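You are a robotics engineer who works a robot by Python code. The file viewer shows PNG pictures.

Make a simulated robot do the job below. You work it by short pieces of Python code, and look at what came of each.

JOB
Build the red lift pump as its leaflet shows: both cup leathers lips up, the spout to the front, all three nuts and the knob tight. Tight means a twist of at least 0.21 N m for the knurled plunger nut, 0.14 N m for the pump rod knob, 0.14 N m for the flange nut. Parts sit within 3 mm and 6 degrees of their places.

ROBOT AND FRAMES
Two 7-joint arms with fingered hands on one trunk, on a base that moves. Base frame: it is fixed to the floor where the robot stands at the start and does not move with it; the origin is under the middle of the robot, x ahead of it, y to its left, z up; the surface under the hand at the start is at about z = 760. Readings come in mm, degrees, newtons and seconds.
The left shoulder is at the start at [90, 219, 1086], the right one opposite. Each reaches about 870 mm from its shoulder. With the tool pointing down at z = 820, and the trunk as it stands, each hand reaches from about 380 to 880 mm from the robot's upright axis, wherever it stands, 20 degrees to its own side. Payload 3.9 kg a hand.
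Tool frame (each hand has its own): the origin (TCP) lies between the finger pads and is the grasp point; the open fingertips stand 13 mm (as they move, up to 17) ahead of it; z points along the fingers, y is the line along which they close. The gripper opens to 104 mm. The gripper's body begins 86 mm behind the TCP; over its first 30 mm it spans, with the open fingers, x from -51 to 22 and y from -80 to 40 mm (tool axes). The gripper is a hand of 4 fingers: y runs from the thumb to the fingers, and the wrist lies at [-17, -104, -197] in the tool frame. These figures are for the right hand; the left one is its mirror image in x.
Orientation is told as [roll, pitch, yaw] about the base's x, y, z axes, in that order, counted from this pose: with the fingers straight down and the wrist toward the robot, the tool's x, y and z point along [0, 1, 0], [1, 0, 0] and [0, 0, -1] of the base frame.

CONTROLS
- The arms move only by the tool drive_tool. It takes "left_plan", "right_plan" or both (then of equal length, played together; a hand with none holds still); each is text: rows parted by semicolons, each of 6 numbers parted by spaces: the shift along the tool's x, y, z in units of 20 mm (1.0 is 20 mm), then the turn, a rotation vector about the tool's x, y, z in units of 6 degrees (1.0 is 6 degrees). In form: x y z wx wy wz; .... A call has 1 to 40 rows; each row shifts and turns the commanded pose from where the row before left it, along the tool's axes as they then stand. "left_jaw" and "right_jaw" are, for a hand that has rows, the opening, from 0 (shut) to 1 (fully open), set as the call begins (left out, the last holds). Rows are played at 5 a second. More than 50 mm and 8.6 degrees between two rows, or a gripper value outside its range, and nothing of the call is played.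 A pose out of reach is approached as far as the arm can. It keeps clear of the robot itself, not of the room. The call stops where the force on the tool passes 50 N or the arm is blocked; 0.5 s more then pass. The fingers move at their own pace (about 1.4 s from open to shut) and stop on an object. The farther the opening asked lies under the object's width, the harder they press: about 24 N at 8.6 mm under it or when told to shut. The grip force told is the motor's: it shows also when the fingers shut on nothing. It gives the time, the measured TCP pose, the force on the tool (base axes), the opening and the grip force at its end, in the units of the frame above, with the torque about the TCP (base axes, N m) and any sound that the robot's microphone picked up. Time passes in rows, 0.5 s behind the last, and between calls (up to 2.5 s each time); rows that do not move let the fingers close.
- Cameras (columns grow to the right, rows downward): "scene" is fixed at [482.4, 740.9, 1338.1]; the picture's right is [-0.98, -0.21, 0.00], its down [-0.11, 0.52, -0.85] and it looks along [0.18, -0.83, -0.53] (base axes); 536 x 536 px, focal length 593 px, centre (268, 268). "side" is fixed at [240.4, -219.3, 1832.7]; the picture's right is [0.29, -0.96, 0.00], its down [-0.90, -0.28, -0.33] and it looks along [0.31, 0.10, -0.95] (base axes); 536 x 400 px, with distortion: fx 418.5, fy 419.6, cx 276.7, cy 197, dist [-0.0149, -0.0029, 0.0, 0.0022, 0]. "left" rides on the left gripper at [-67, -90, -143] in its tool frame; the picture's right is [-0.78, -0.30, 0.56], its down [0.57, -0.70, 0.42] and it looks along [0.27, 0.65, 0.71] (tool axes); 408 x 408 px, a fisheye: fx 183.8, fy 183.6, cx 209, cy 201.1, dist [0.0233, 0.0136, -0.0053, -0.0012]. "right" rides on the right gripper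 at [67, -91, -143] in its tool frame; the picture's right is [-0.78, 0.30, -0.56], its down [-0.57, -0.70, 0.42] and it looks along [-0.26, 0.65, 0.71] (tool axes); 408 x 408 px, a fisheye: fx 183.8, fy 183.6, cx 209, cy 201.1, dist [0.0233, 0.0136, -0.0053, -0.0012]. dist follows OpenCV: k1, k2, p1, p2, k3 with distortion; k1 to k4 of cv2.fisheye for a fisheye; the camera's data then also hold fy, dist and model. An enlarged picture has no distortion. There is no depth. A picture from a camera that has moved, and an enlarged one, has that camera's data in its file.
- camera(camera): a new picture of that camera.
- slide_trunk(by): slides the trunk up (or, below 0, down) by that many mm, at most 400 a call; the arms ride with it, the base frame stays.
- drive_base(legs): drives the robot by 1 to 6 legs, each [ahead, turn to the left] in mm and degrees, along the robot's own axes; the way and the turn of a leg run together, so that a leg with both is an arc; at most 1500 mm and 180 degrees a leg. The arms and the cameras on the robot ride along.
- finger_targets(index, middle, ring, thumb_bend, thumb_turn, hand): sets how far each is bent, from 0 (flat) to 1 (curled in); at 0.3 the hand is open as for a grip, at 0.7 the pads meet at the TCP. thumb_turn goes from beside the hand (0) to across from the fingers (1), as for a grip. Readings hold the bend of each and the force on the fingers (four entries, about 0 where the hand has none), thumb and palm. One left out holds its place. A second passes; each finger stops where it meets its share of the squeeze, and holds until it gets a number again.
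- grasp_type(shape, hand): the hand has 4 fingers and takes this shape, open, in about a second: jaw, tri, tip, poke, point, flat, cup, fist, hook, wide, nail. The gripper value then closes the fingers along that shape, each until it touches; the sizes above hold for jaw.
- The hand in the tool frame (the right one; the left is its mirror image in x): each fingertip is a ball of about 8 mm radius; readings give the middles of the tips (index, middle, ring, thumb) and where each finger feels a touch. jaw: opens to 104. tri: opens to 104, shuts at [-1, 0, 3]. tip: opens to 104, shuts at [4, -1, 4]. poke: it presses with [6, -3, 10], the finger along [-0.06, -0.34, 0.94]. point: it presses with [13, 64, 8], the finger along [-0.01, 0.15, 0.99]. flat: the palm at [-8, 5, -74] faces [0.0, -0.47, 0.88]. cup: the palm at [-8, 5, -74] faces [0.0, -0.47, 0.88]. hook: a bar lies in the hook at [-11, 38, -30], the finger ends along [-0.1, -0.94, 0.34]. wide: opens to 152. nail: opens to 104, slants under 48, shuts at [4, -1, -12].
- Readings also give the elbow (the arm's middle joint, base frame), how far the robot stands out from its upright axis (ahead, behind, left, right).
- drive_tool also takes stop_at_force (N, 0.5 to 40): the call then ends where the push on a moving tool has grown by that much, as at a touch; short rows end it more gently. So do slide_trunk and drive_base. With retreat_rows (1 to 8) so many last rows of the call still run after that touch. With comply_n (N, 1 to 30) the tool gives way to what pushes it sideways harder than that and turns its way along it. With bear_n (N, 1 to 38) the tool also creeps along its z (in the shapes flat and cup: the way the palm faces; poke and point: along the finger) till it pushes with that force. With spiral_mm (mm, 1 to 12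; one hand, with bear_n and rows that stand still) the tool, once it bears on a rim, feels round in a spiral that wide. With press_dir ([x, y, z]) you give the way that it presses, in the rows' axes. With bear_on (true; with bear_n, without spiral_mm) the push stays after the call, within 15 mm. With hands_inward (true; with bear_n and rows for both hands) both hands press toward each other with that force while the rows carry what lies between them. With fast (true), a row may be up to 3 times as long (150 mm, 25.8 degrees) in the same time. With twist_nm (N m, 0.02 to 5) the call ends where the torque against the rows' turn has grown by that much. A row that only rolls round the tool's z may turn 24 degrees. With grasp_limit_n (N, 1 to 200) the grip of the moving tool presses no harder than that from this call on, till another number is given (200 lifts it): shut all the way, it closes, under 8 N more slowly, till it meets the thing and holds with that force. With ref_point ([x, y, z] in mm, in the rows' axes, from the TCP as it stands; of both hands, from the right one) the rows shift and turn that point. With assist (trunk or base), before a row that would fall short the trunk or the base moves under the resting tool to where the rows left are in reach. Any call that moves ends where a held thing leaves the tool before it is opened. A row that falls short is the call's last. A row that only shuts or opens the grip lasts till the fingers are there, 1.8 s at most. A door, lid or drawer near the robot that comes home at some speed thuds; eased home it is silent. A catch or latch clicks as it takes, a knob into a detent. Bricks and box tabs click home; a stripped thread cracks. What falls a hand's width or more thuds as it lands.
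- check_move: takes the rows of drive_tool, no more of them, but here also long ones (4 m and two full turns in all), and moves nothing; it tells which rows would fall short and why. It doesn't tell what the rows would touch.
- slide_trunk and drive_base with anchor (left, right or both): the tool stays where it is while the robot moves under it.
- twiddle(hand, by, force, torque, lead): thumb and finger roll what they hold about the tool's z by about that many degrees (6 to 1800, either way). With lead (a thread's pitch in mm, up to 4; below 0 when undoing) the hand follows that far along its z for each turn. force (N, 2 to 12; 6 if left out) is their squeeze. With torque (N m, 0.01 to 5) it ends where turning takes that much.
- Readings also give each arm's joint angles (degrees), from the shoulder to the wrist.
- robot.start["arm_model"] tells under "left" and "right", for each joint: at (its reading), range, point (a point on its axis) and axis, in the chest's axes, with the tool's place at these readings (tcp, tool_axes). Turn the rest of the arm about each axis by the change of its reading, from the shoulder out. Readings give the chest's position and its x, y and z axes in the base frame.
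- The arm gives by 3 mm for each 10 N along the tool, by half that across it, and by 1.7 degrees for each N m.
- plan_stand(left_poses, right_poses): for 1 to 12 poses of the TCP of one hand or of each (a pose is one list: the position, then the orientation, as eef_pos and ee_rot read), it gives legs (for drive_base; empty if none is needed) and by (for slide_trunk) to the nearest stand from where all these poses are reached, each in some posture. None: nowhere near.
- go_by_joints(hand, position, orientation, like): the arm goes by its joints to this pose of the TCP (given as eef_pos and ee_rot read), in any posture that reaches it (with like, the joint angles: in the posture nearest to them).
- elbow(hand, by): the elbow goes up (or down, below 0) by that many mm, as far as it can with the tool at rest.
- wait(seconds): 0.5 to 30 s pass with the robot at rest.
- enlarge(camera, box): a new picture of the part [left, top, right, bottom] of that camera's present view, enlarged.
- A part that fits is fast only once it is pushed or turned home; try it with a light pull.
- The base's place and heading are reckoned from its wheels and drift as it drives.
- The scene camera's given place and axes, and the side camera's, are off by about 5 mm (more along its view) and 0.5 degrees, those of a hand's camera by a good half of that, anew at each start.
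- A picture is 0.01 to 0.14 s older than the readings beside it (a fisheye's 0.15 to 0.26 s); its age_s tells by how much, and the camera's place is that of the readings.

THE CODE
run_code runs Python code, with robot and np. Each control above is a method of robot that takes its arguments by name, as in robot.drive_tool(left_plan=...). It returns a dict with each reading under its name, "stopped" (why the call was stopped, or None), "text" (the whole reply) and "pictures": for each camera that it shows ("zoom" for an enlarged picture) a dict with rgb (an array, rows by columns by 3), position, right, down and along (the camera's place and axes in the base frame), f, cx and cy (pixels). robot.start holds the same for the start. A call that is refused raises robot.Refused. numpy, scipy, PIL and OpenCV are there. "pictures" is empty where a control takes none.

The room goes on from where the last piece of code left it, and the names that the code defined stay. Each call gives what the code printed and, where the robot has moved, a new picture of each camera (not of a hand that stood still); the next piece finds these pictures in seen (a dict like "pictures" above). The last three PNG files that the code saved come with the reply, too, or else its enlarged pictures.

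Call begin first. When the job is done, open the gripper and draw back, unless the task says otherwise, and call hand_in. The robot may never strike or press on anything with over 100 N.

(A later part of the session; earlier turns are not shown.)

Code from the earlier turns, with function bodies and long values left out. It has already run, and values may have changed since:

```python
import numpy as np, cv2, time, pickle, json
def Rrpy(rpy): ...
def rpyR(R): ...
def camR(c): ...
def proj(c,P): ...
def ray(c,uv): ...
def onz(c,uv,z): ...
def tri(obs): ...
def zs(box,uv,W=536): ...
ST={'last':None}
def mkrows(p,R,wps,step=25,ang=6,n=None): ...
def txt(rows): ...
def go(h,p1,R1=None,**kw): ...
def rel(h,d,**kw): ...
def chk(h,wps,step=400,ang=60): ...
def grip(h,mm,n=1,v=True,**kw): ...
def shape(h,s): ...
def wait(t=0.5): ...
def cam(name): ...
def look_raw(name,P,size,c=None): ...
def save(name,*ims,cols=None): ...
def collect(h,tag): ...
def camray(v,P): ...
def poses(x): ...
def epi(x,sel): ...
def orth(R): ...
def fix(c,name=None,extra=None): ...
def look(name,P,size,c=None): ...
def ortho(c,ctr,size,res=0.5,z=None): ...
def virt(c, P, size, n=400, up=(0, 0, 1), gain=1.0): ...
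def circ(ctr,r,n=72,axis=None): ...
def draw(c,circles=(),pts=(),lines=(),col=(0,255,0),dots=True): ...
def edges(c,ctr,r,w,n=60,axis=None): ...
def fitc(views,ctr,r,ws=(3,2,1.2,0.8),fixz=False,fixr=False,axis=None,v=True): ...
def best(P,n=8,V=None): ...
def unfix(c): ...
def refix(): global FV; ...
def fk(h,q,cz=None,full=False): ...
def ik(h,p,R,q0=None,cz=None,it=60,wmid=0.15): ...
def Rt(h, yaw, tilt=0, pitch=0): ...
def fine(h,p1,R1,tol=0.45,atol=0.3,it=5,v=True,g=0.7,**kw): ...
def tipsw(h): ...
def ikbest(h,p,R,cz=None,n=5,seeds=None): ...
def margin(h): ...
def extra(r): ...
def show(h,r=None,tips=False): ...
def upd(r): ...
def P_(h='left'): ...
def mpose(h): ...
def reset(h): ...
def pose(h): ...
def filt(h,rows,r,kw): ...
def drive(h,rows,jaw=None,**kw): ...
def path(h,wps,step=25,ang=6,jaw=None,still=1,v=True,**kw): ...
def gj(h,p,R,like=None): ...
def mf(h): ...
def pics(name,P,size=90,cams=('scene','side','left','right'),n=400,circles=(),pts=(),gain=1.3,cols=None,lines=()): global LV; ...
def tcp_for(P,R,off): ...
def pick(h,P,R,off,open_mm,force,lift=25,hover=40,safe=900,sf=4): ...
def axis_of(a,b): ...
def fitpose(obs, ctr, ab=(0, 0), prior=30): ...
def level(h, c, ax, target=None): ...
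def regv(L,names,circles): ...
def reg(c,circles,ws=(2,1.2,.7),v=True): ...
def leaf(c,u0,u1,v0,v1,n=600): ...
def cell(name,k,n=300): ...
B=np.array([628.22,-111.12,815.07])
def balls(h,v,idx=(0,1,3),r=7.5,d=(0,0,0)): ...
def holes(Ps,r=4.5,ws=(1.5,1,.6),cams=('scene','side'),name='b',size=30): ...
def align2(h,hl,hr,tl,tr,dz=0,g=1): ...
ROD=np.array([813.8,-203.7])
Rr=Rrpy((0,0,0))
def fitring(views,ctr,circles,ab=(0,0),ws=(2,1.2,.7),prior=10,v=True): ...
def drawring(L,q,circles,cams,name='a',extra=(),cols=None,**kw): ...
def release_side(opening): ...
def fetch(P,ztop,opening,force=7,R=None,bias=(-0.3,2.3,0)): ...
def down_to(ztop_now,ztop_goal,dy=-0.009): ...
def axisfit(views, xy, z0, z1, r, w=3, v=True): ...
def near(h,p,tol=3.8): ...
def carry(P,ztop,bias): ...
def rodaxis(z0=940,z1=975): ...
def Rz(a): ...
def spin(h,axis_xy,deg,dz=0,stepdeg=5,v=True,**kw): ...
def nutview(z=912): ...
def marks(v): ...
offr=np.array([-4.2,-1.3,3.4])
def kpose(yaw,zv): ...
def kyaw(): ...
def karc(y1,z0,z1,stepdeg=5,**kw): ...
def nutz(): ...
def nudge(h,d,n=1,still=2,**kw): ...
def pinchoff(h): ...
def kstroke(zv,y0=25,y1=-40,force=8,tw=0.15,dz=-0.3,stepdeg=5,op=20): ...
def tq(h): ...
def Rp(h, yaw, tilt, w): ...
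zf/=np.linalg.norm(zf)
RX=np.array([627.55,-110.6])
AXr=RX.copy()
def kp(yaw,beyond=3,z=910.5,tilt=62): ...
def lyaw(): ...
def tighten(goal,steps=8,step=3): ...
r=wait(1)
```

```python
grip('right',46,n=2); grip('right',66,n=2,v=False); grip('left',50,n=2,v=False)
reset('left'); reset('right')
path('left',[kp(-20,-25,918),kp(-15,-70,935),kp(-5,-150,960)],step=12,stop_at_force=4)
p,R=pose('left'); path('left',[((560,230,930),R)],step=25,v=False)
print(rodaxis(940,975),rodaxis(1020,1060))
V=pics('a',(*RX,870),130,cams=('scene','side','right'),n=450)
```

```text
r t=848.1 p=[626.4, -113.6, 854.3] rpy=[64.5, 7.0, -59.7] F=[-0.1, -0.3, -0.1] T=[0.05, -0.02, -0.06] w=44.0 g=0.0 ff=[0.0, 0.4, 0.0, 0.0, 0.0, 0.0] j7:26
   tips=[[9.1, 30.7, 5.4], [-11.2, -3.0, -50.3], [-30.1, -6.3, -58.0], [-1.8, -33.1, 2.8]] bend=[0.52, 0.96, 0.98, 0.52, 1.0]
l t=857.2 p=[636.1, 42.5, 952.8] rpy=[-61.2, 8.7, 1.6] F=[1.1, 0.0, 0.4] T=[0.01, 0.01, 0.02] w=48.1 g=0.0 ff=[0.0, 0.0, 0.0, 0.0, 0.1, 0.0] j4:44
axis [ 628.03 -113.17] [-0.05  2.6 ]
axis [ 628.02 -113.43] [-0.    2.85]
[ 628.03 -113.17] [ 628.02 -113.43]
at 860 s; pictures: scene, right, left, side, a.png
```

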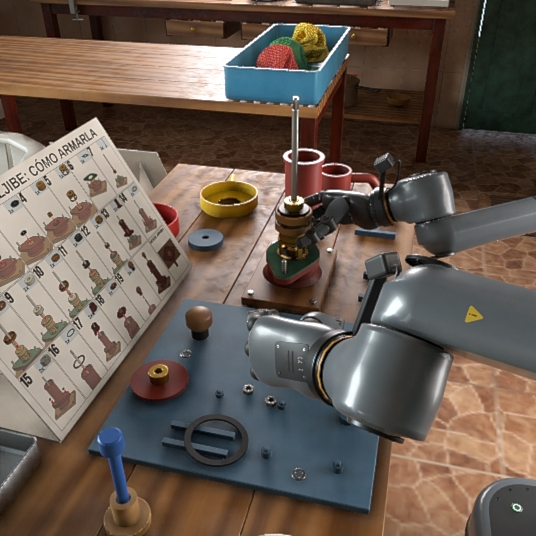

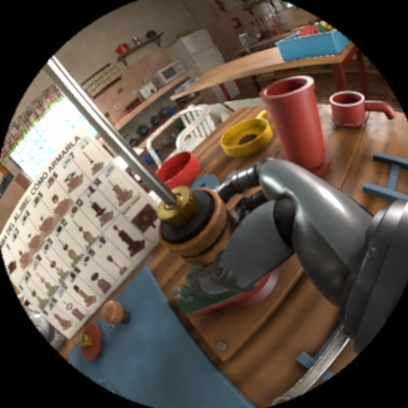

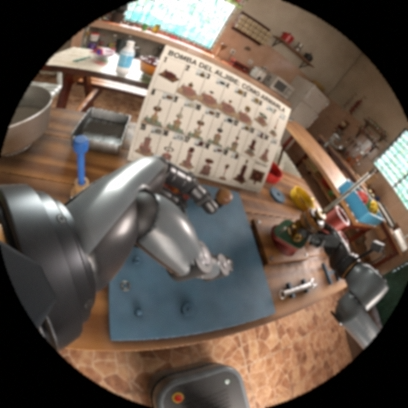

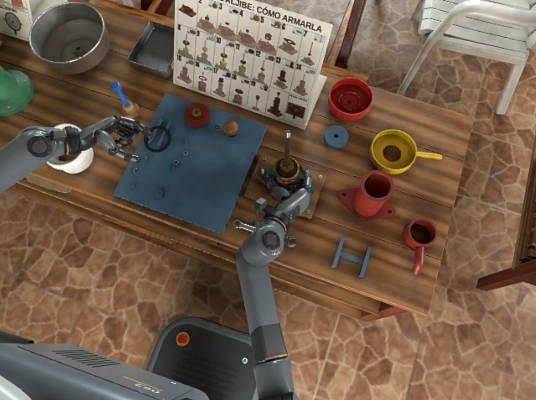

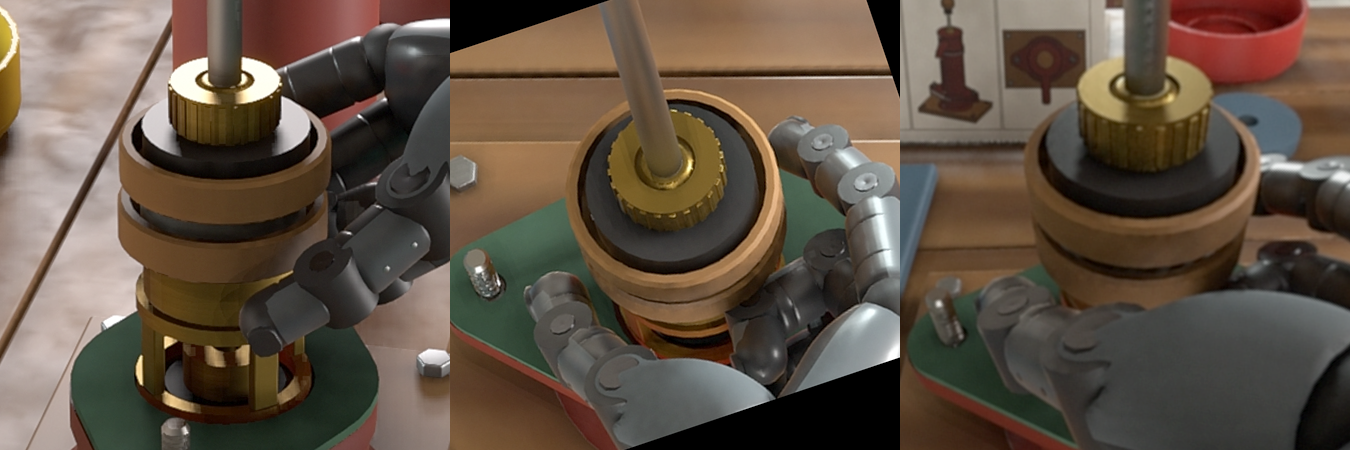

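```python
RX=np.array([628.03,-113.25])
print('Rr',rpyR(Rr),'offr',offr, 'ROD',ROD)
p,R=pose('right')
path('right',[(p-zf*35+[0,0,3],R),(p-zf*70+[0,0,20],R),(p-zf*90+[0,-30,120],R)],step=10,stop_at_force=3)
for yaw in (0,-20,20,40):
    Rq=Rt('right',yaw); print(yaw,[(round(m),q.round(),el.round()) for m,q,el in ikbest('right',np.r_[RX,1045],Rq)[:2]])
print(ST['last']['right_joint angles'])
```

```text
Rr [0. 0. 0.] offr [-4.2 -1.3  3.4] ROD [ 813.8 -203.7]
r t=867.5 p=[552.6, -192.3, 973.0] rpy=[64.4, 6.8, -59.7] F=[0.1, 0.9, 0.3] T=[-0.02, 0.01, 0.01] w=66.9 g=0.1 ff=[0.0, 0.1, 0.0, 0.0, 0.0, 0.0] j4:18
0 [(47, array([  81.,   62.,  -71.,   93., -114.,   66., -125.]), array([ 315., -400., 1268.])), (33, array([ 61.,  55., -56., 111.,  47., -80.,  67.]), array([ 309., -401., 1181.]))]
-20 [(39, array([  89.,   57.,  -80.,   91., -116.,   76., -102.]), array([ 331., -372., 1295.])), (25, array([ 68.,  53., -65., 109.,  46., -90.,  89.]), array([ 328., -382., 1203.]))]
20 [(34, array([ 51.,  52., -43., 110.,  51., -75.,  39.]), array([ 295., -402., 1142.])), (34, array([ 56.,  56., -49., 110.,  55., -71.,  42.]), array([ 296., -412., 1168.]))]
40 [(38, array([ 50.,  51., -38., 106.,  65., -71.,  14.]), array([ 294., -402., 1139.])), (38, array([ 54.,  55., -44., 106.,  68., -67.,  15.]), array([ 294., -411., 1161.]))]
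[-10.4, 25.2, -25.4, 125.5, -27.1, -54.8, 129.4]
at 868 s; pictures: scene, right, side
```

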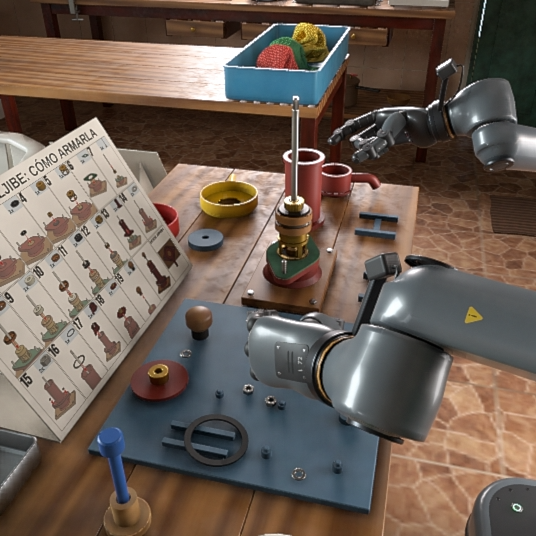

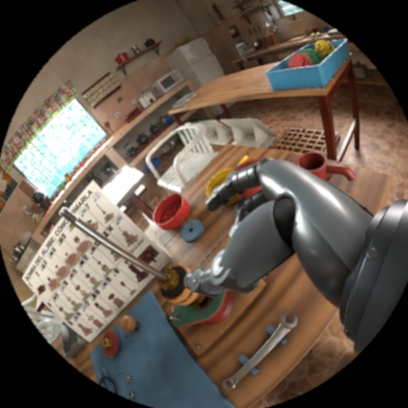

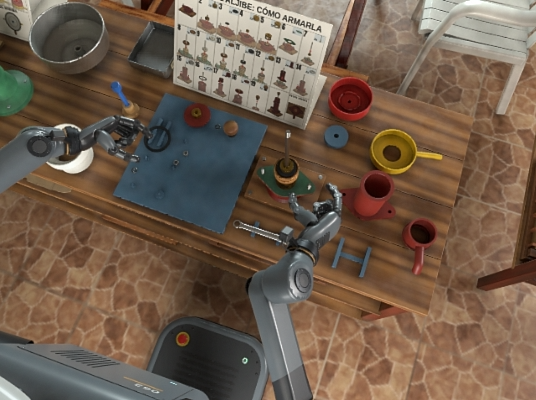

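```python
shape('right','tri'); grip('right',40,v=False)
Rq=Rt('right',60)
p,R=pose('right')
w=[((590,-260,1080),R),((620,-230,1125),Rt('right',10)),((*RX,1125),Rq),((*RX,1045),Rq)]
print(chk('right',w))
path('right',w[:3],step=25,ang=7)
print(ST['last']['right_joint angles'], ST['last']['right_elbow']); show('right',tips=True)
```

```text
every row is in reach
right fingertips at the last pose, as now bent (base frame): [[633.0, -85.0, 1041.0], [650.0, -95.0, 1041.0], [650.0, -134.0, 1099.0], [613.0, -138.0, 1042.0]]
r t=876.6 p=[626.7, -112.7, 1126.6] rpy=[0.2, 0.1, 60.1] F=[-0.2, 0.6, 0.3] T=[0.04, 0.0, -0.05] w=39.5 g=0.1 ff=[0.0, 0.0, 0.0, 0.1, 0.0, 0.1] j6:33
[59.8, 48.7, -31.0, 96.3, 83.5, -82.0, -9.9] [320.0, -383.2, 1172.7]
r t=876.6 p=[626.7, -112.7, 1126.6] rpy=[0.2, 0.1, 60.1] F=[-0.2, 0.6, 0.3] T=[0.04, 0.0, -0.05] w=39.5 g=0.1 ff=[0.0, 0.0, 0.0, 0.1, 0.0, 0.1] j6:33
   tips=[[8.9, 27.3, 4.0], [-10.9, 27.5, 4.1], [-29.7, -6.5, -52.9], [-0.5, -28.3, 2.9]] bend=[0.55, 0.55, 0.95, 0.55, 1.0]
at 877 s; pictures: scene, right, side
```

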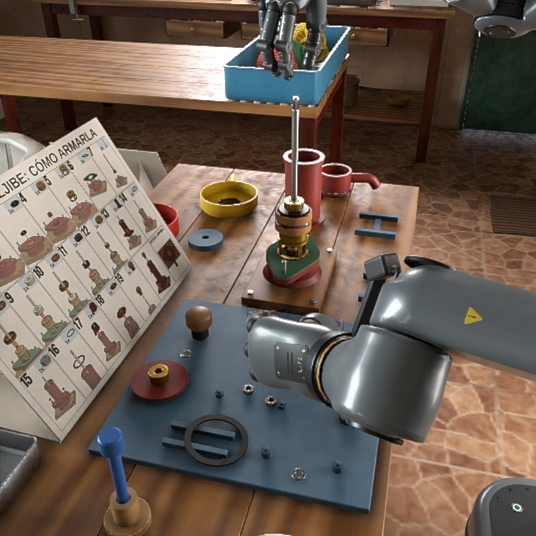

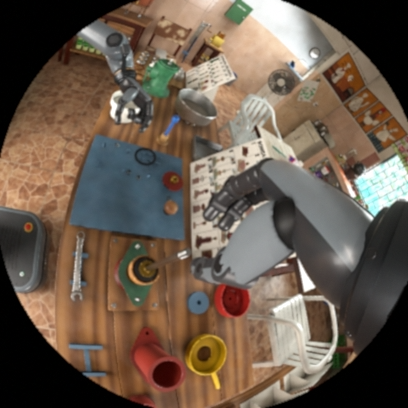

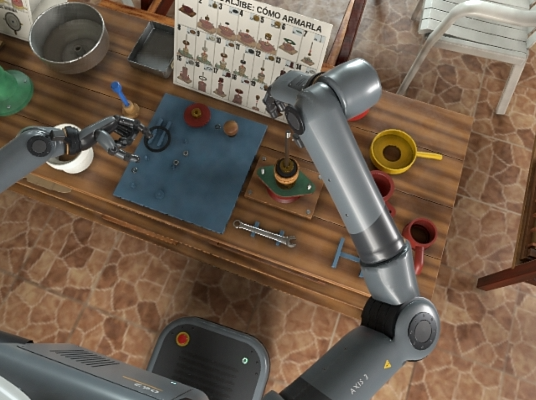

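```python
offt=np.array([-1,1.5,0])
go('right',tcp_for((*RX,1045),Rq,offt),Rq,step=10,stop_at_force=3)
grip('right',20,n=2,v=False)
grip('right',0,n=4,grasp_limit_n=8); print(ST['last'].get('right_touch'), mf('right'))
print(rodaxis(925,950),rodaxis(985,1015))
V=pics('a',(*RX,1040),80,cams=('scene','side','right'),n=400)
```

```text
r t=880.3 p=[626.5, -113.7, 1043.9] rpy=[-0.2, -0.2, 60.0] F=[0.1, 0.2, -0.3] T=[-0.03, 0.03, 0.0] w=39.5 g=0.2 ff=[0.0, 0.0, 0.0, 0.0, 0.0, 0.0] j6:41
r t=883.5 p=[626.3, -113.5, 1044.1] rpy=[-0.2, -0.2, 60.0] F=[0.0, 0.6, 0.3] T=[0.05, 0.02, 0.04] w=0.0 g=5.4 ff=[3.6, 2.4, 0.1, 0.1, 5.4, 0.0] j6:41
   tips=[[7.1, 7.5, 3.6], [-10.3, 6.0, 3.8], [-29.5, -6.9, -59.6], [-0.3, -10.3, 3.0]] bend=[0.7, 0.7, 0.99, 0.69, 1.0]
[[1.8, 4.0, 4.5], [-6.1, 2.7, 4.4], None, [-0.6, -4.1, 3.2]] [-0.28, 0.12, 0.27]
axis [ 628.31 -113.12] [-0.3  -0.05]
axis [ 628.38 -113.52] [-0.3   0.35]
[ 628.31 -113.12] [ 628.38 -113.52]
at 884 s; pictures: scene, right, side, a.png
```

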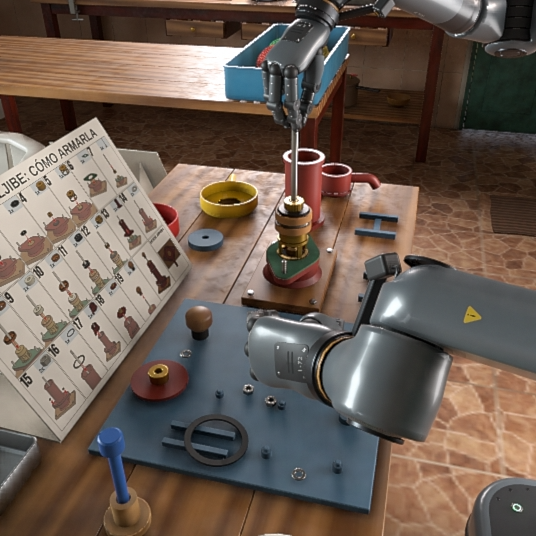

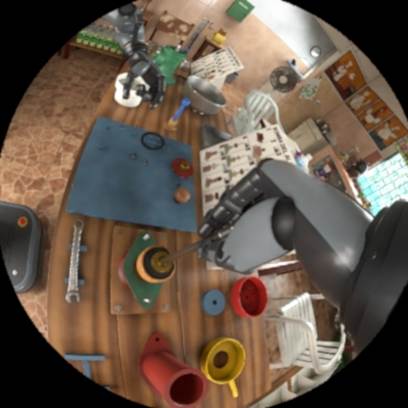

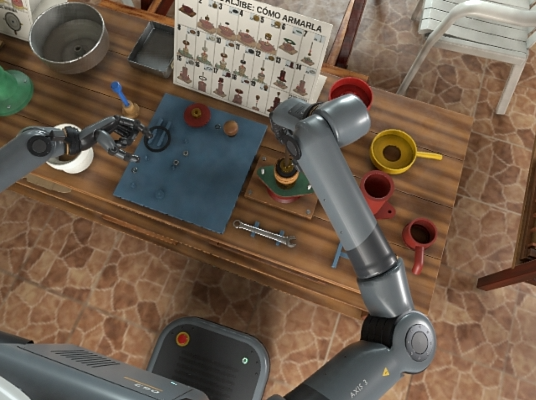

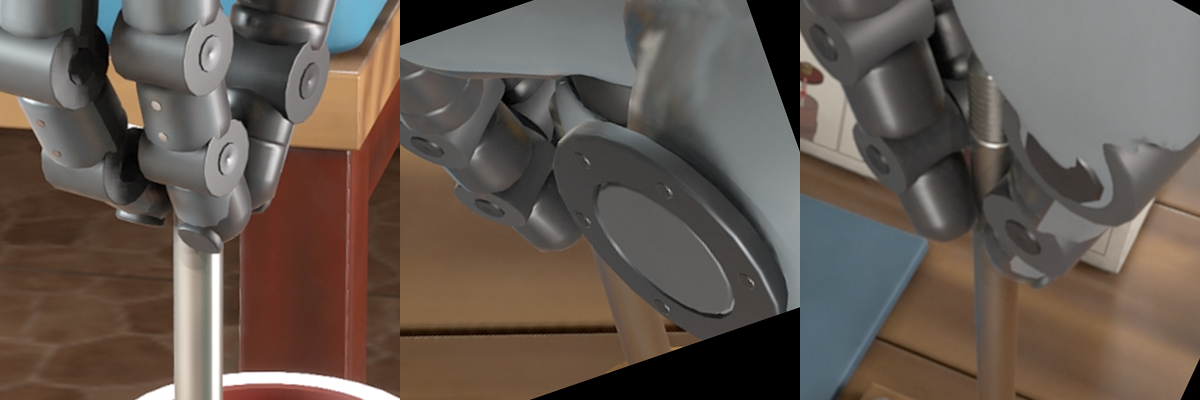

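```python
grip('right',0,n=5,grasp_limit_n=22); print(ST['last'].get('right_touch'), mf('right'))
wait(2); show('right',tips=True)
print(rodaxis(925,950),rodaxis(985,1015))
V=pics('a',(*RX,1040),80,cams=('scene','right'),n=400)
```

```text
r t=884.6 p=[626.4, -113.6, 1043.9] rpy=[-0.2, -0.2, 60.0] F=[0.0, 1.3, 0.7] T=[0.03, -0.04, 0.02] w=0.0 g=15.7 ff=[8.7, 7.4, 0.0, 0.0, 14.8, 0.0] j6:41
   tips=[[7.5, 6.3, 4.7], [-10.5, 5.3, 2.9], [-30.1, -2.7, -63.9], [-0.1, -9.3, 2.4]] bend=[0.7, 0.71, 1.0, 0.69, 1.0]
[[3.3, 4.1, 4.2], [-5.7, 3.1, 3.2], None, [-0.6, -2.8, 2.7]] [-0.25, -0.02, -0.11]
r t=886.7 p=[626.4, -113.5, 1044.1] rpy=[-0.1, -0.3, 60.0] F=[-0.3, -0.2, -0.4] T=[0.11, -0.03, -0.02] w=0.0 g=15.4 ff=[13.7, 11.9, 0.0, 0.0, 10.3, 0.0] j6:41
   tips=[[7.3, 4.2, 5.0], [-11.8, 3.4, 2.4], [-30.1, -2.7, -63.9], [-0.3, -4.1, 1.7]] bend=[0.71, 0.72, 1.0, 0.71, 1.0]
axis [ 629.49 -111.96] [-1.65 -0.85]
axis [ 630.19 -111.61] [-2.4 -1. ]
[ 629.49 -111.96] [ 630.19 -111.61]
at 887 s; pictures: scene, side, a.png
```

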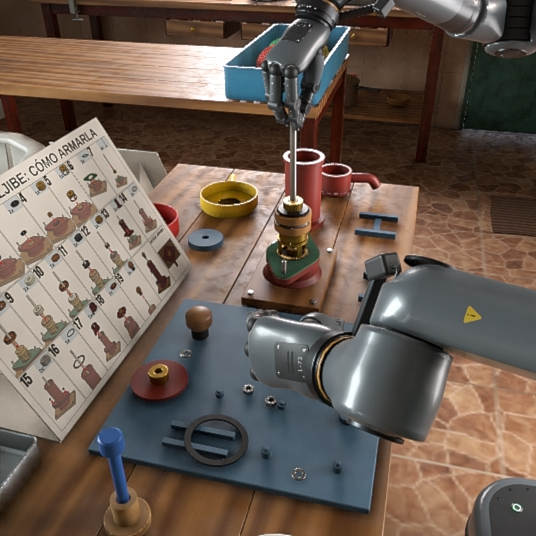

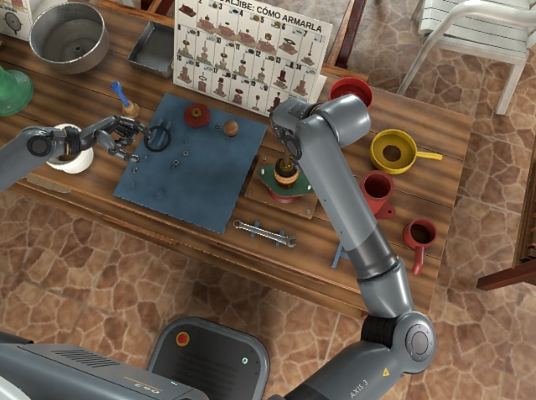

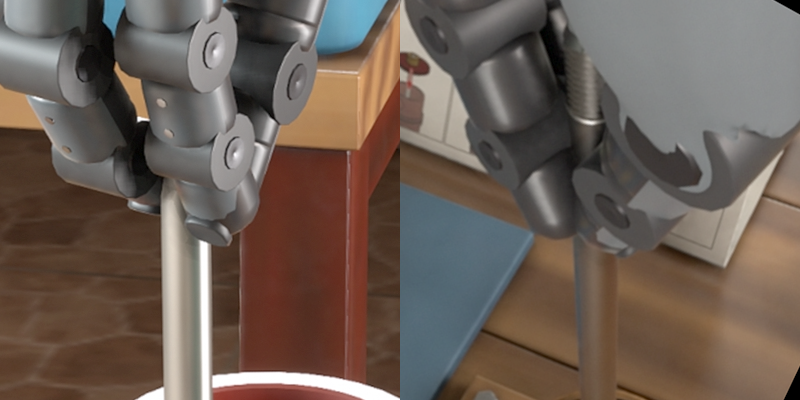

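```python
grip('right',22,n=4,grasp_limit_n=8); wait(1)
a=rodaxis(925,950); b=rodaxis(985,1015)
V=pics('a',(*RX,870),130,cams=('scene','side'),n=450)
```

```text
r t=889.0 p=[626.4, -113.5, 1044.0] rpy=[-0.2, -0.2, 60.0] F=[0.2, 0.7, -0.2] T=[-0.02, -0.02, 0.0] w=24.5 g=0.1 ff=[0.0, 0.0, 0.0, 0.0, 0.0, 0.0] j6:41
   tips=[[9.3, 19.3, 4.0], [-11.4, 19.2, 3.6], [-29.4, -7.7, -54.5], [-0.5, -19.0, 1.8]] bend=[0.61, 0.61, 0.95, 0.61, 1.0]
axis [ 627.76 -114.36] [0.45 1.  ]
axis [ 627.76 -114.67] [0.5 1.3]
at 890 s; pictures: scene, right, side, a.png
```

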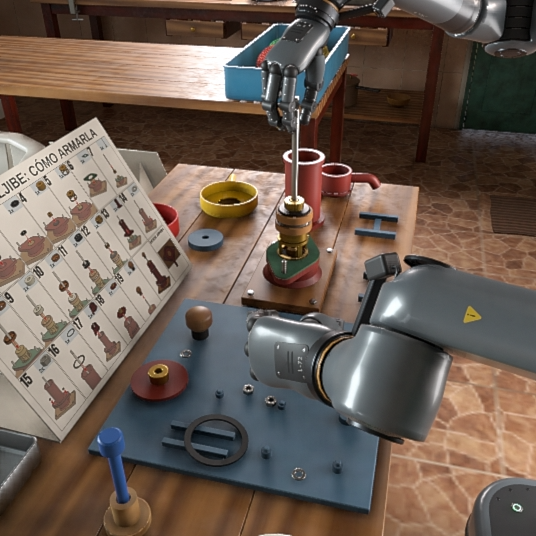

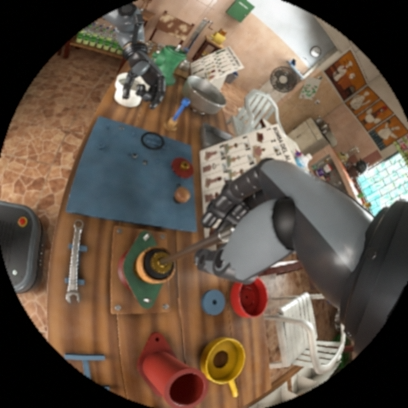

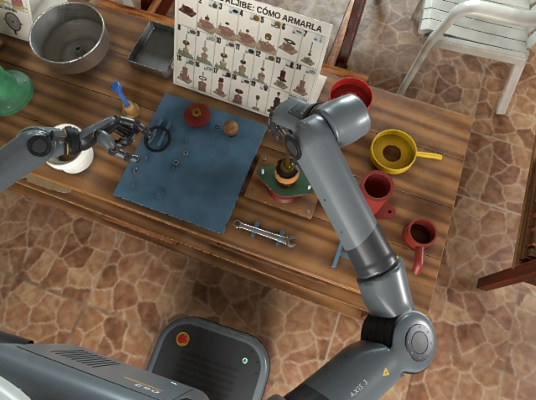

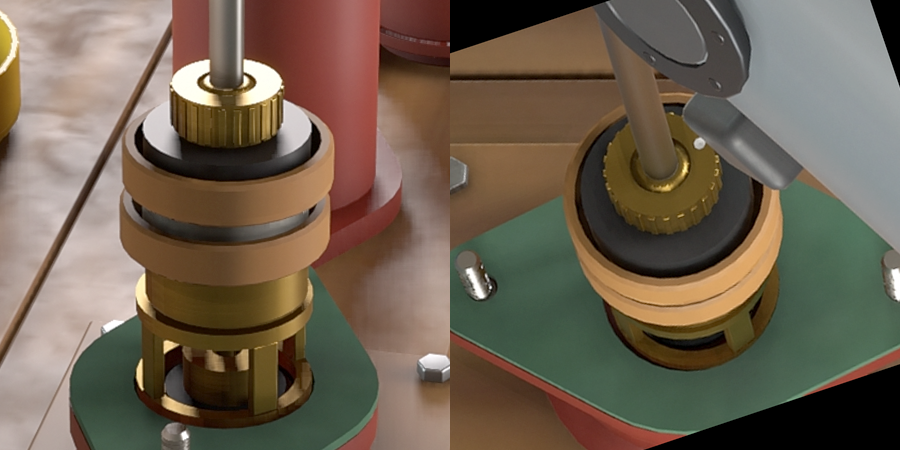

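```python
RX=np.array([627.76,-114.45])
nudge('right',(-0.4,-1.2,0))
grip('right',0,n=3,grasp_limit_n=9)
nudge('right',(0,0,4.5),n=2,still=2); show('right'); print(mf('right'))
a=rodaxis(925,950); b=rodaxis(985,1015)
foot=a+(a-b)*(937-850)/63.; print(foot)
V=pics('a',(*RX,870),130,cams=('scene','side'),n=450)
```

```text
r t=892.6 p=[626.0, -114.7, 1042.9] rpy=[-0.1, -0.2, 60.0] F=[0.1, -0.2, 0.2] T=[0.0, 0.02, -0.01] w=0.0 g=5.9 ff=[3.7, 1.7, 0.0, 0.0, 4.4, 0.0] j6:41
   tips=[[7.1, 6.1, 4.4], [-10.6, 4.6, 3.1], [-29.7, -7.0, -60.0], [-0.7, -9.1, 2.2]] bend=[0.7, 0.71, 0.99, 0.69, 1.0]
r t=893.6 p=[627.3, -115.9, 1046.2] rpy=[-0.1, -0.2, 60.0] F=[0.7, 0.4, -5.5] T=[-0.01, -0.02, 0.03] w=0.0 g=8.8 ff=[5.1, 4.4, 0.0, 0.0, 6.7, 0.1] j6:41
[-0.02, 0.01, -4.95]
axis [ 628.99 -114.53] [-1.2  0.4]
axis [ 629.54 -114.79] [-1.7  0.8]
[ 628.23 -114.16]
at 894 s; pictures: scene, right, side, a.png
```

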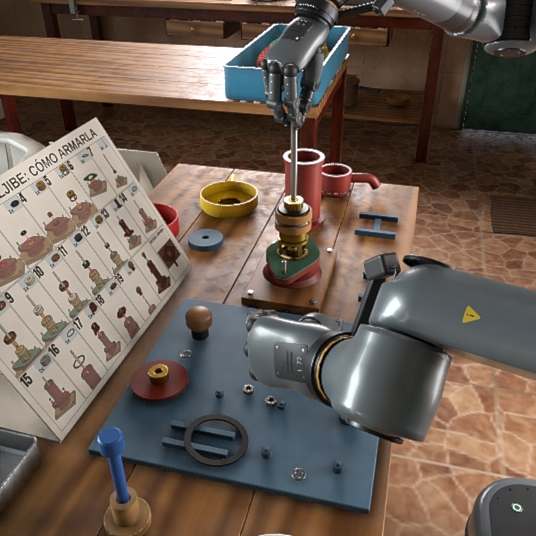

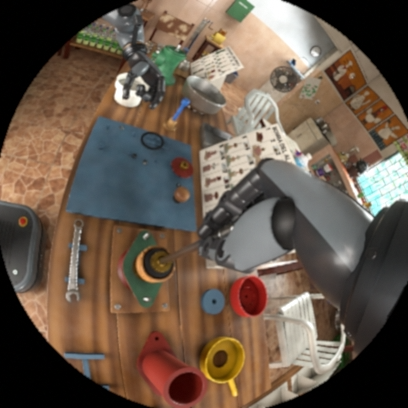

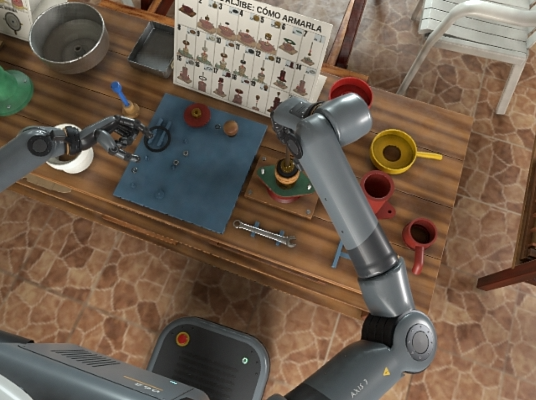

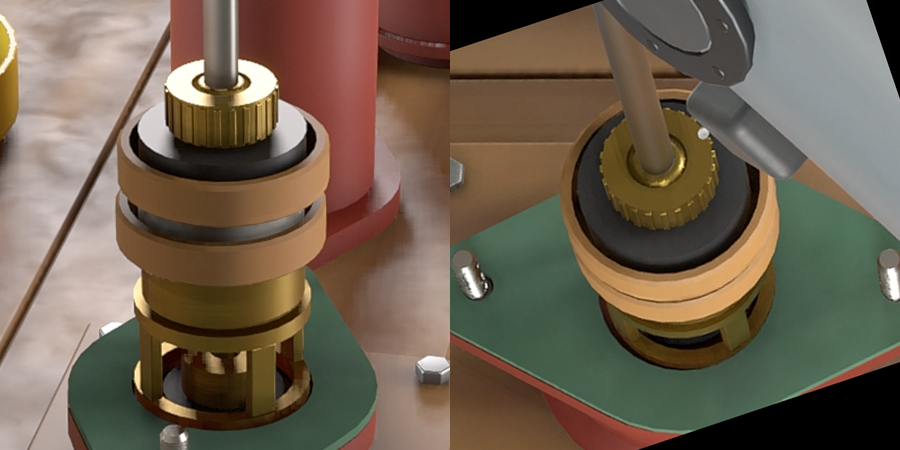

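```python
nudge('right',(-1.2,3.3,2.0),n=2,still=3); show('right'); print(mf('right'))
RX=B[:2].copy()
a=rodaxis(925,950); b=rodaxis(985,1015)
foot=a+(a-b+[0,-0.25])*(937-850)/63.; print(foot)
V=pics('a',(*RX,870),130,cams=('scene','side'),n=450)
```

```text
r t=894.7 p=[624.9, -112.5, 1048.4] rpy=[-0.1, -0.2, 60.0] F=[0.4, -0.2, -6.0] T=[0.01, 0.01, -0.01] w=0.0 g=9.6 ff=[5.5, 4.5, 0.0, 0.0, 7.0, 0.0] j6:41
[0.39, 0.06, -5.75]
axis [ 628.24 -113.04] [0.3  1.85]
axis [ 628.78 -112.63] [-0.3  1.6]
[ 627.49 -113.95]
at 895 s; pictures: scene, side, a.png
```

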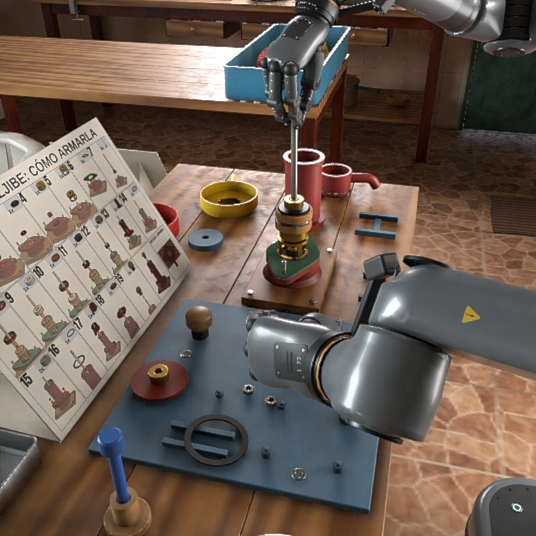

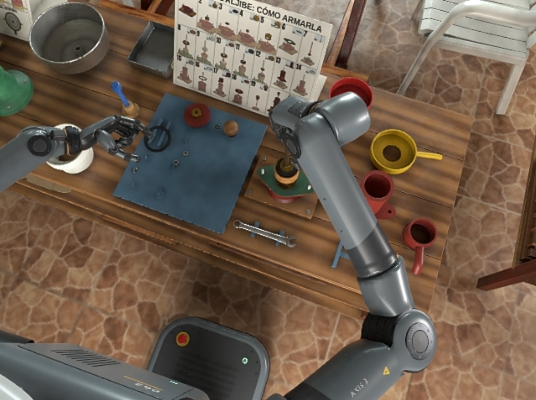

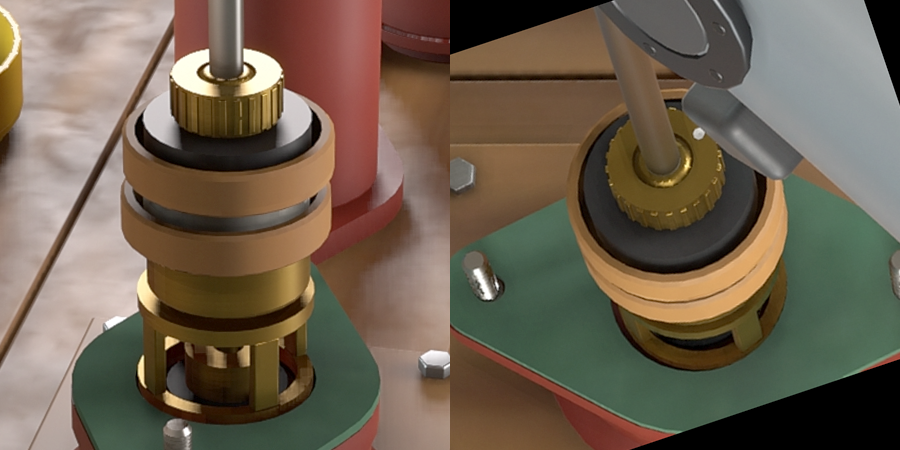

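```python
nudge('right',(0.6,2.4,1.0),n=2,still=3); show('right'); print(mf('right'))
a=rodaxis(925,950); b=rodaxis(985,1015)
foot=a+(a-b+[0,-0.25])*(937-850)/63.; print(foot, B)
V=pics('a',(*RX,870),130,cams=('scene','side'),n=450)
```

```text
r t=896.4 p=[625.1, -109.5, 1051.4] rpy=[-0.1, -0.2, 60.0] F=[0.1, 0.0, -6.5] T=[0.03, -0.01, -0.01] w=0.0 g=9.2 ff=[5.5, 4.6, 0.1, 0.0, 7.0, 0.0] j6:40
[0.04, -0.02, -5.9]
axis [ 627.7  -110.75] [ 0.45 -0.5 ]
axis [ 628.47 -110.22] [-0.4 -0.8]
[ 626.63 -111.82] [ 628.22 -111.12  815.07]
at 896 s; pictures: scene, right, side, a.png
```

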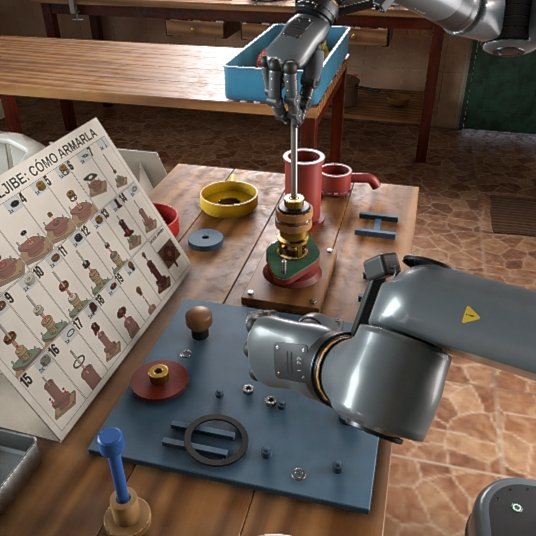

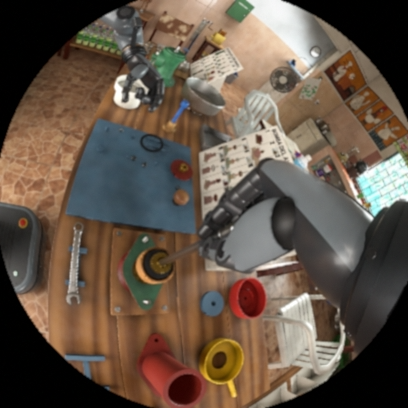

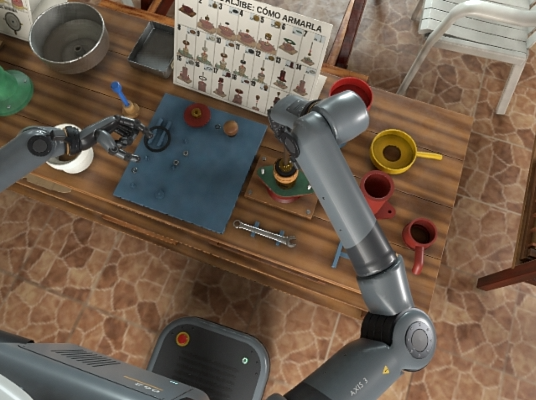

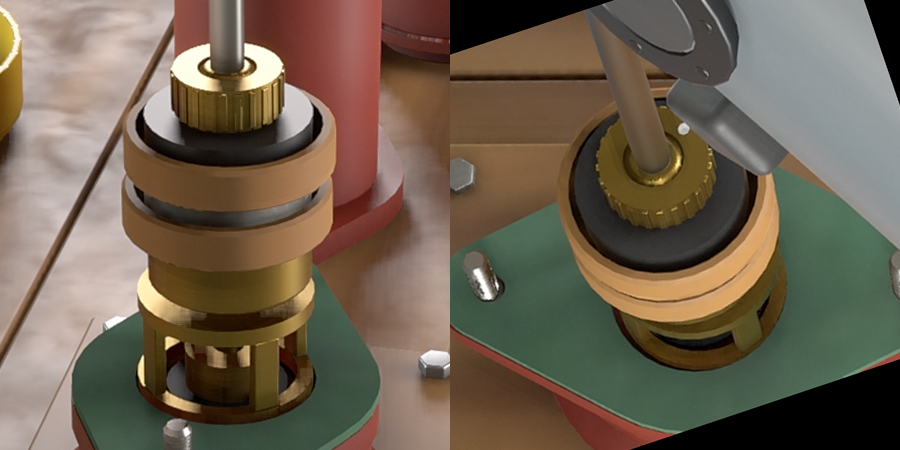

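```python
nudge('right',(1.3,0.5,0),n=1,still=1)
r=nudge('right',(0,0,-7),n=4,still=1,stop_at_force=5.5); show('right')
grip('right',30,n=3,v=False); wait(0.6)
a=rodaxis(925,950); b=rodaxis(985,1015)
reset('right'); rel('right',(0,0,90),step=15)
V=pics('a',(*RX,870),130,cams=('scene','side'),n=450)
```

```text
>> stopped in row 4 (right hand): the force on the tool changed by as much as was asked; the commanded pose now lies on the row's line, as far along as the tool got
r t=898.2 p=[626.7, -109.8, 1050.9] rpy=[-0.1, -0.2, 60.0] F=[-0.2, -0.1, -3.5] T=[-0.02, -0.03, -0.05] w=0.0 g=9.0 ff=[5.9, 5.1, 0.0, 0.1, 7.6, 0.1] j6:40 STOP=stopped in row 4 (right hand): the force on the tool changed by as much as was asked; the commanded pose now lies on the row's line, as far along as the tool got
axis [ 630.99 -112.52] [-2.5  2.1]
axis [ 625.6  -109.11] [ 2.25 -2.65]
r t=902.8 p=[628.0, -109.1, 1141.1] rpy=[-0.2, -0.2, 60.0] F=[-0.9, 0.2, 0.0] T=[-0.01, 0.04, 0.01] w=28.9 g=0.1 ff=[0.1, 0.1, 0.1, 0.0, 0.0, 0.1] j6:32
at 903 s; pictures: scene, right, side, a.png
```

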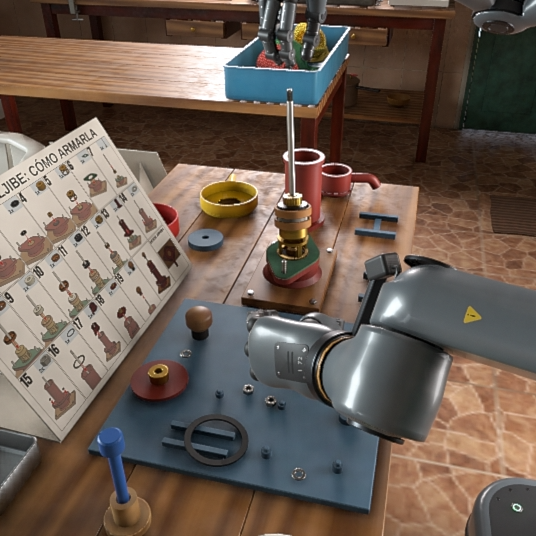

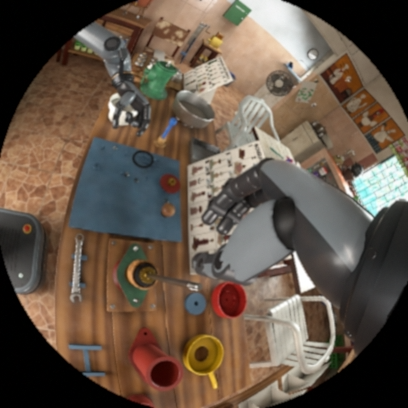

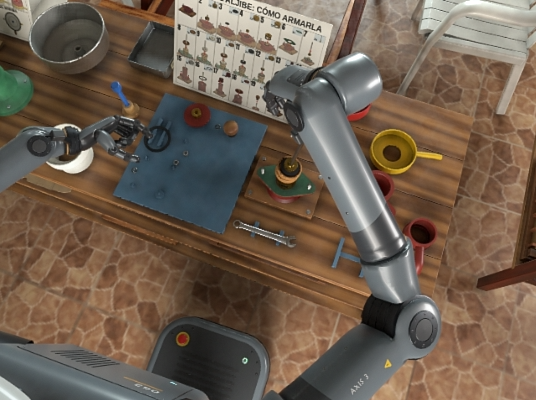

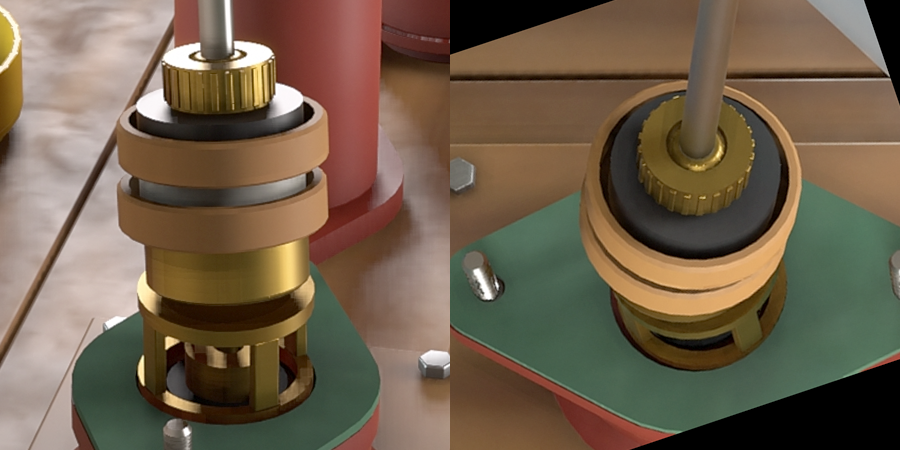

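```python
s=look('scene',(*RX,860),90); d=look('side',(*RX,860),110)
s2=look('scene',(640,-135,1075),120); d2=look('side',(640,-135,1075),120)
save('a',virt(s,(*RX,850),75,600,gain=1.8),virt(d,(*RX,850),100,600,gain=1.8))
save('b',s2['rgb'],d2['rgb'])
V=pics('c',(*RX,900),200,cams=('left','right'),n=500)
```

```text
at 903 s; pictures: a.png, b.png, c.png
```

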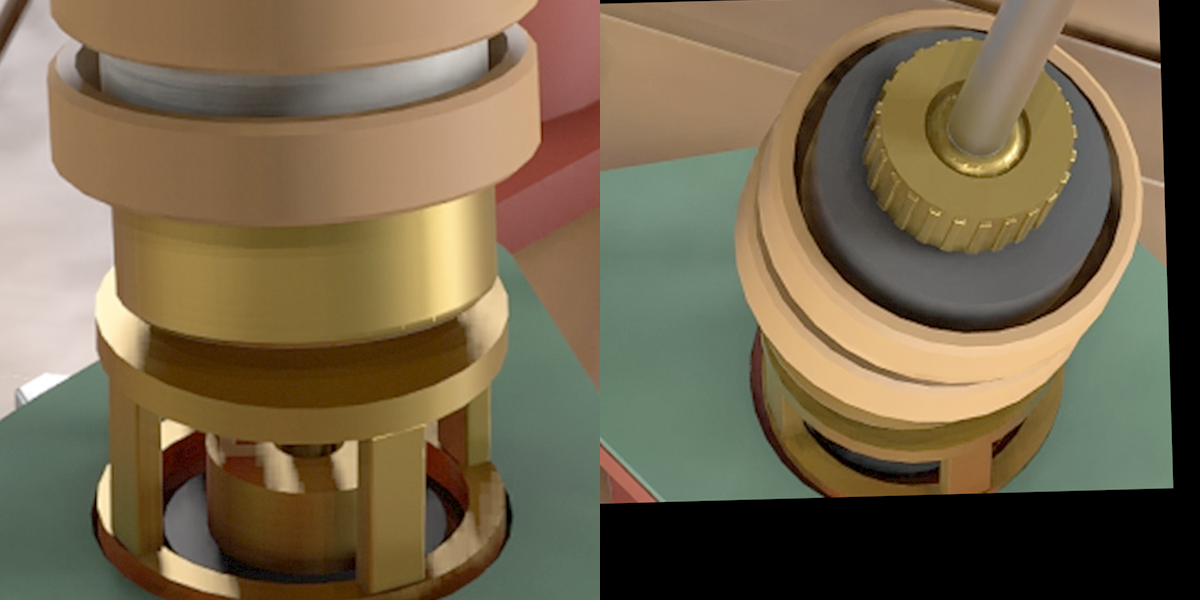

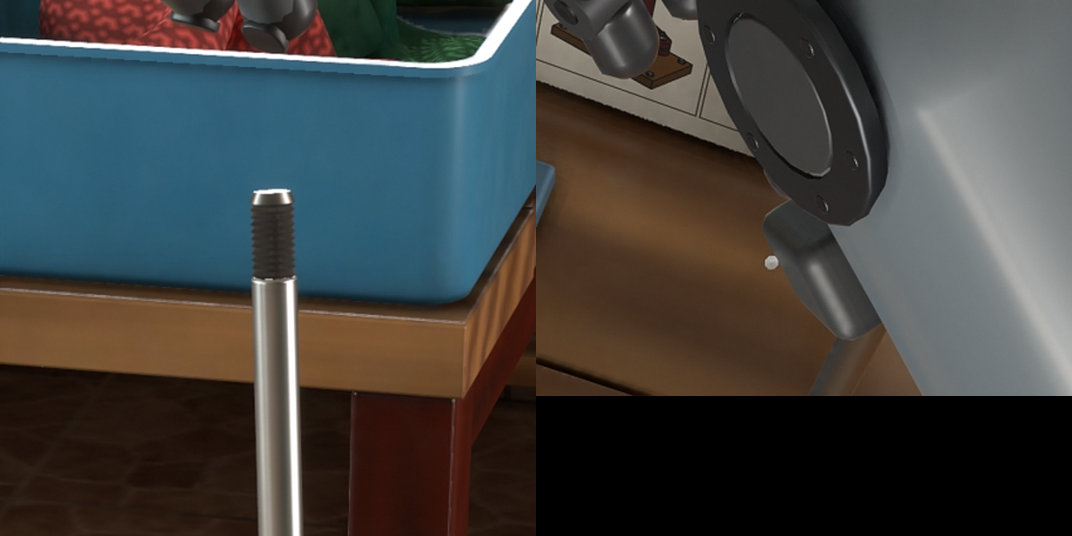

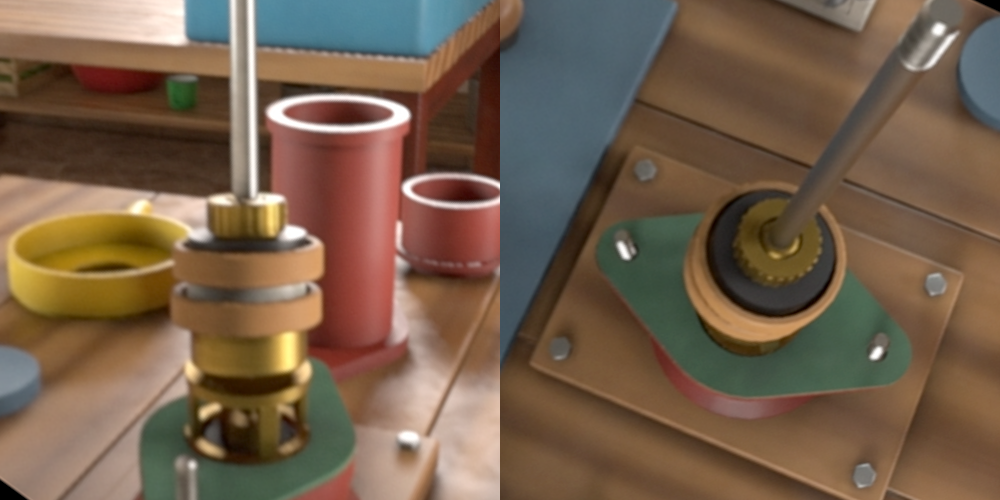

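```python
s=look('scene',(*RX,880),130); d=look('side',(*RX,880),130)
top=onz(s2,(272,191),1084); print(top)
rc=cam('right')
ax0=None
# nut top centre
vs=virt(s,(*RX,915),70,420,gain=1.4); vd=virt(d,(*RX,915),70,420,gain=1.4); vr=virt(look('right',(640,-135,1075),80),(640,-135,1075),80,420,gain=1.4)
save('a',vs,vd,vr)
```

```text
[ 643.29 -145.87 1084.  ]
at 903 s; pictures: a.png
```

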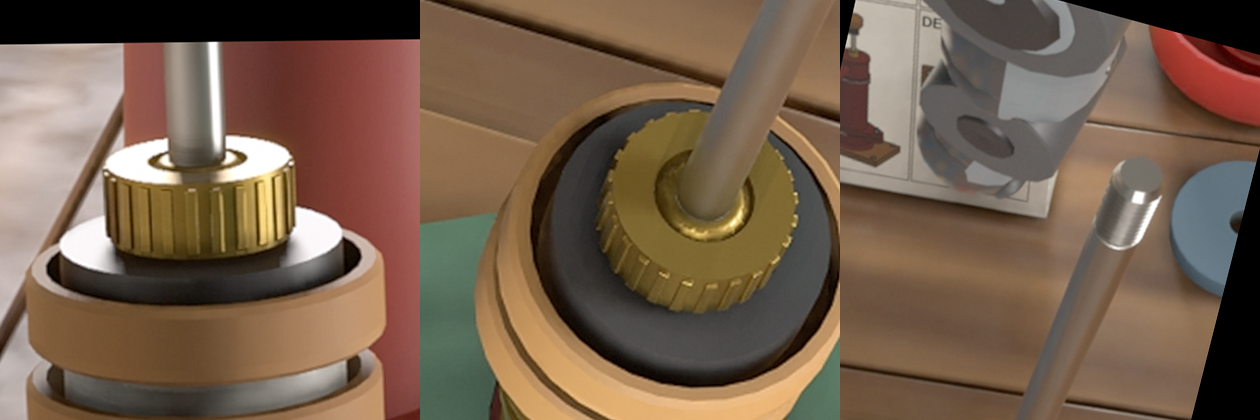

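```python
N=tri([(vs,(200,160)),(vd,(703-420,191))]); Tp=tri([(s2,(272,191)),(vr,(1137-840,176))])
print(N,Tp)
N=np.array(N[0] if isinstance(N,tuple) else N); Tp=np.array(Tp[0] if isinstance(Tp,tuple) else Tp)
ax=(Tp-N)/np.linalg.norm(Tp-N); print(ax,np.degrees(np.arccos(ax[2])),np.linalg.norm(Tp-N),'foot bottom',N-ax*66.2)
s=look('scene',(*RX,835),80); d=look('side',(*RX,835),90); rr_=look('right',(*RX,835),90)
for c in (B[:2],B[:2]+[0,-2]):
    q=fitc([s,d],(*c,820),26,ws=(1.5,1,.6),fixz=False,fixr=False)
save('a',draw(virt(s,(*RX,835),75,600,gain=1.8),[((*B[:2],848),26),((*B[:2],820),26),((*B[:2],818),27)]),draw(virt(d,(*RX,825),80,600,gain=2.2),[((*B[:2],848),26),((*B[:2],820),26),((*B[:2],818),27)]))
```

```text
(array([ 632.43, -122.33,  918.93]), [0.69, 0.69]) (array([ 644.44, -150.72, 1082.78]), [0.34, 0.34])
[ 0.07 -0.17  0.98] 10.652485739205774 166.72728468165815 foot bottom [ 627.67 -111.06  853.87]
fit [ 627.6  -111.21  819.39   25.66] n 69 med 0.19
fit [ 628.45 -113.47  819.93   25.87] n 70 med 0.13
at 903 s; pictures: a.png
```

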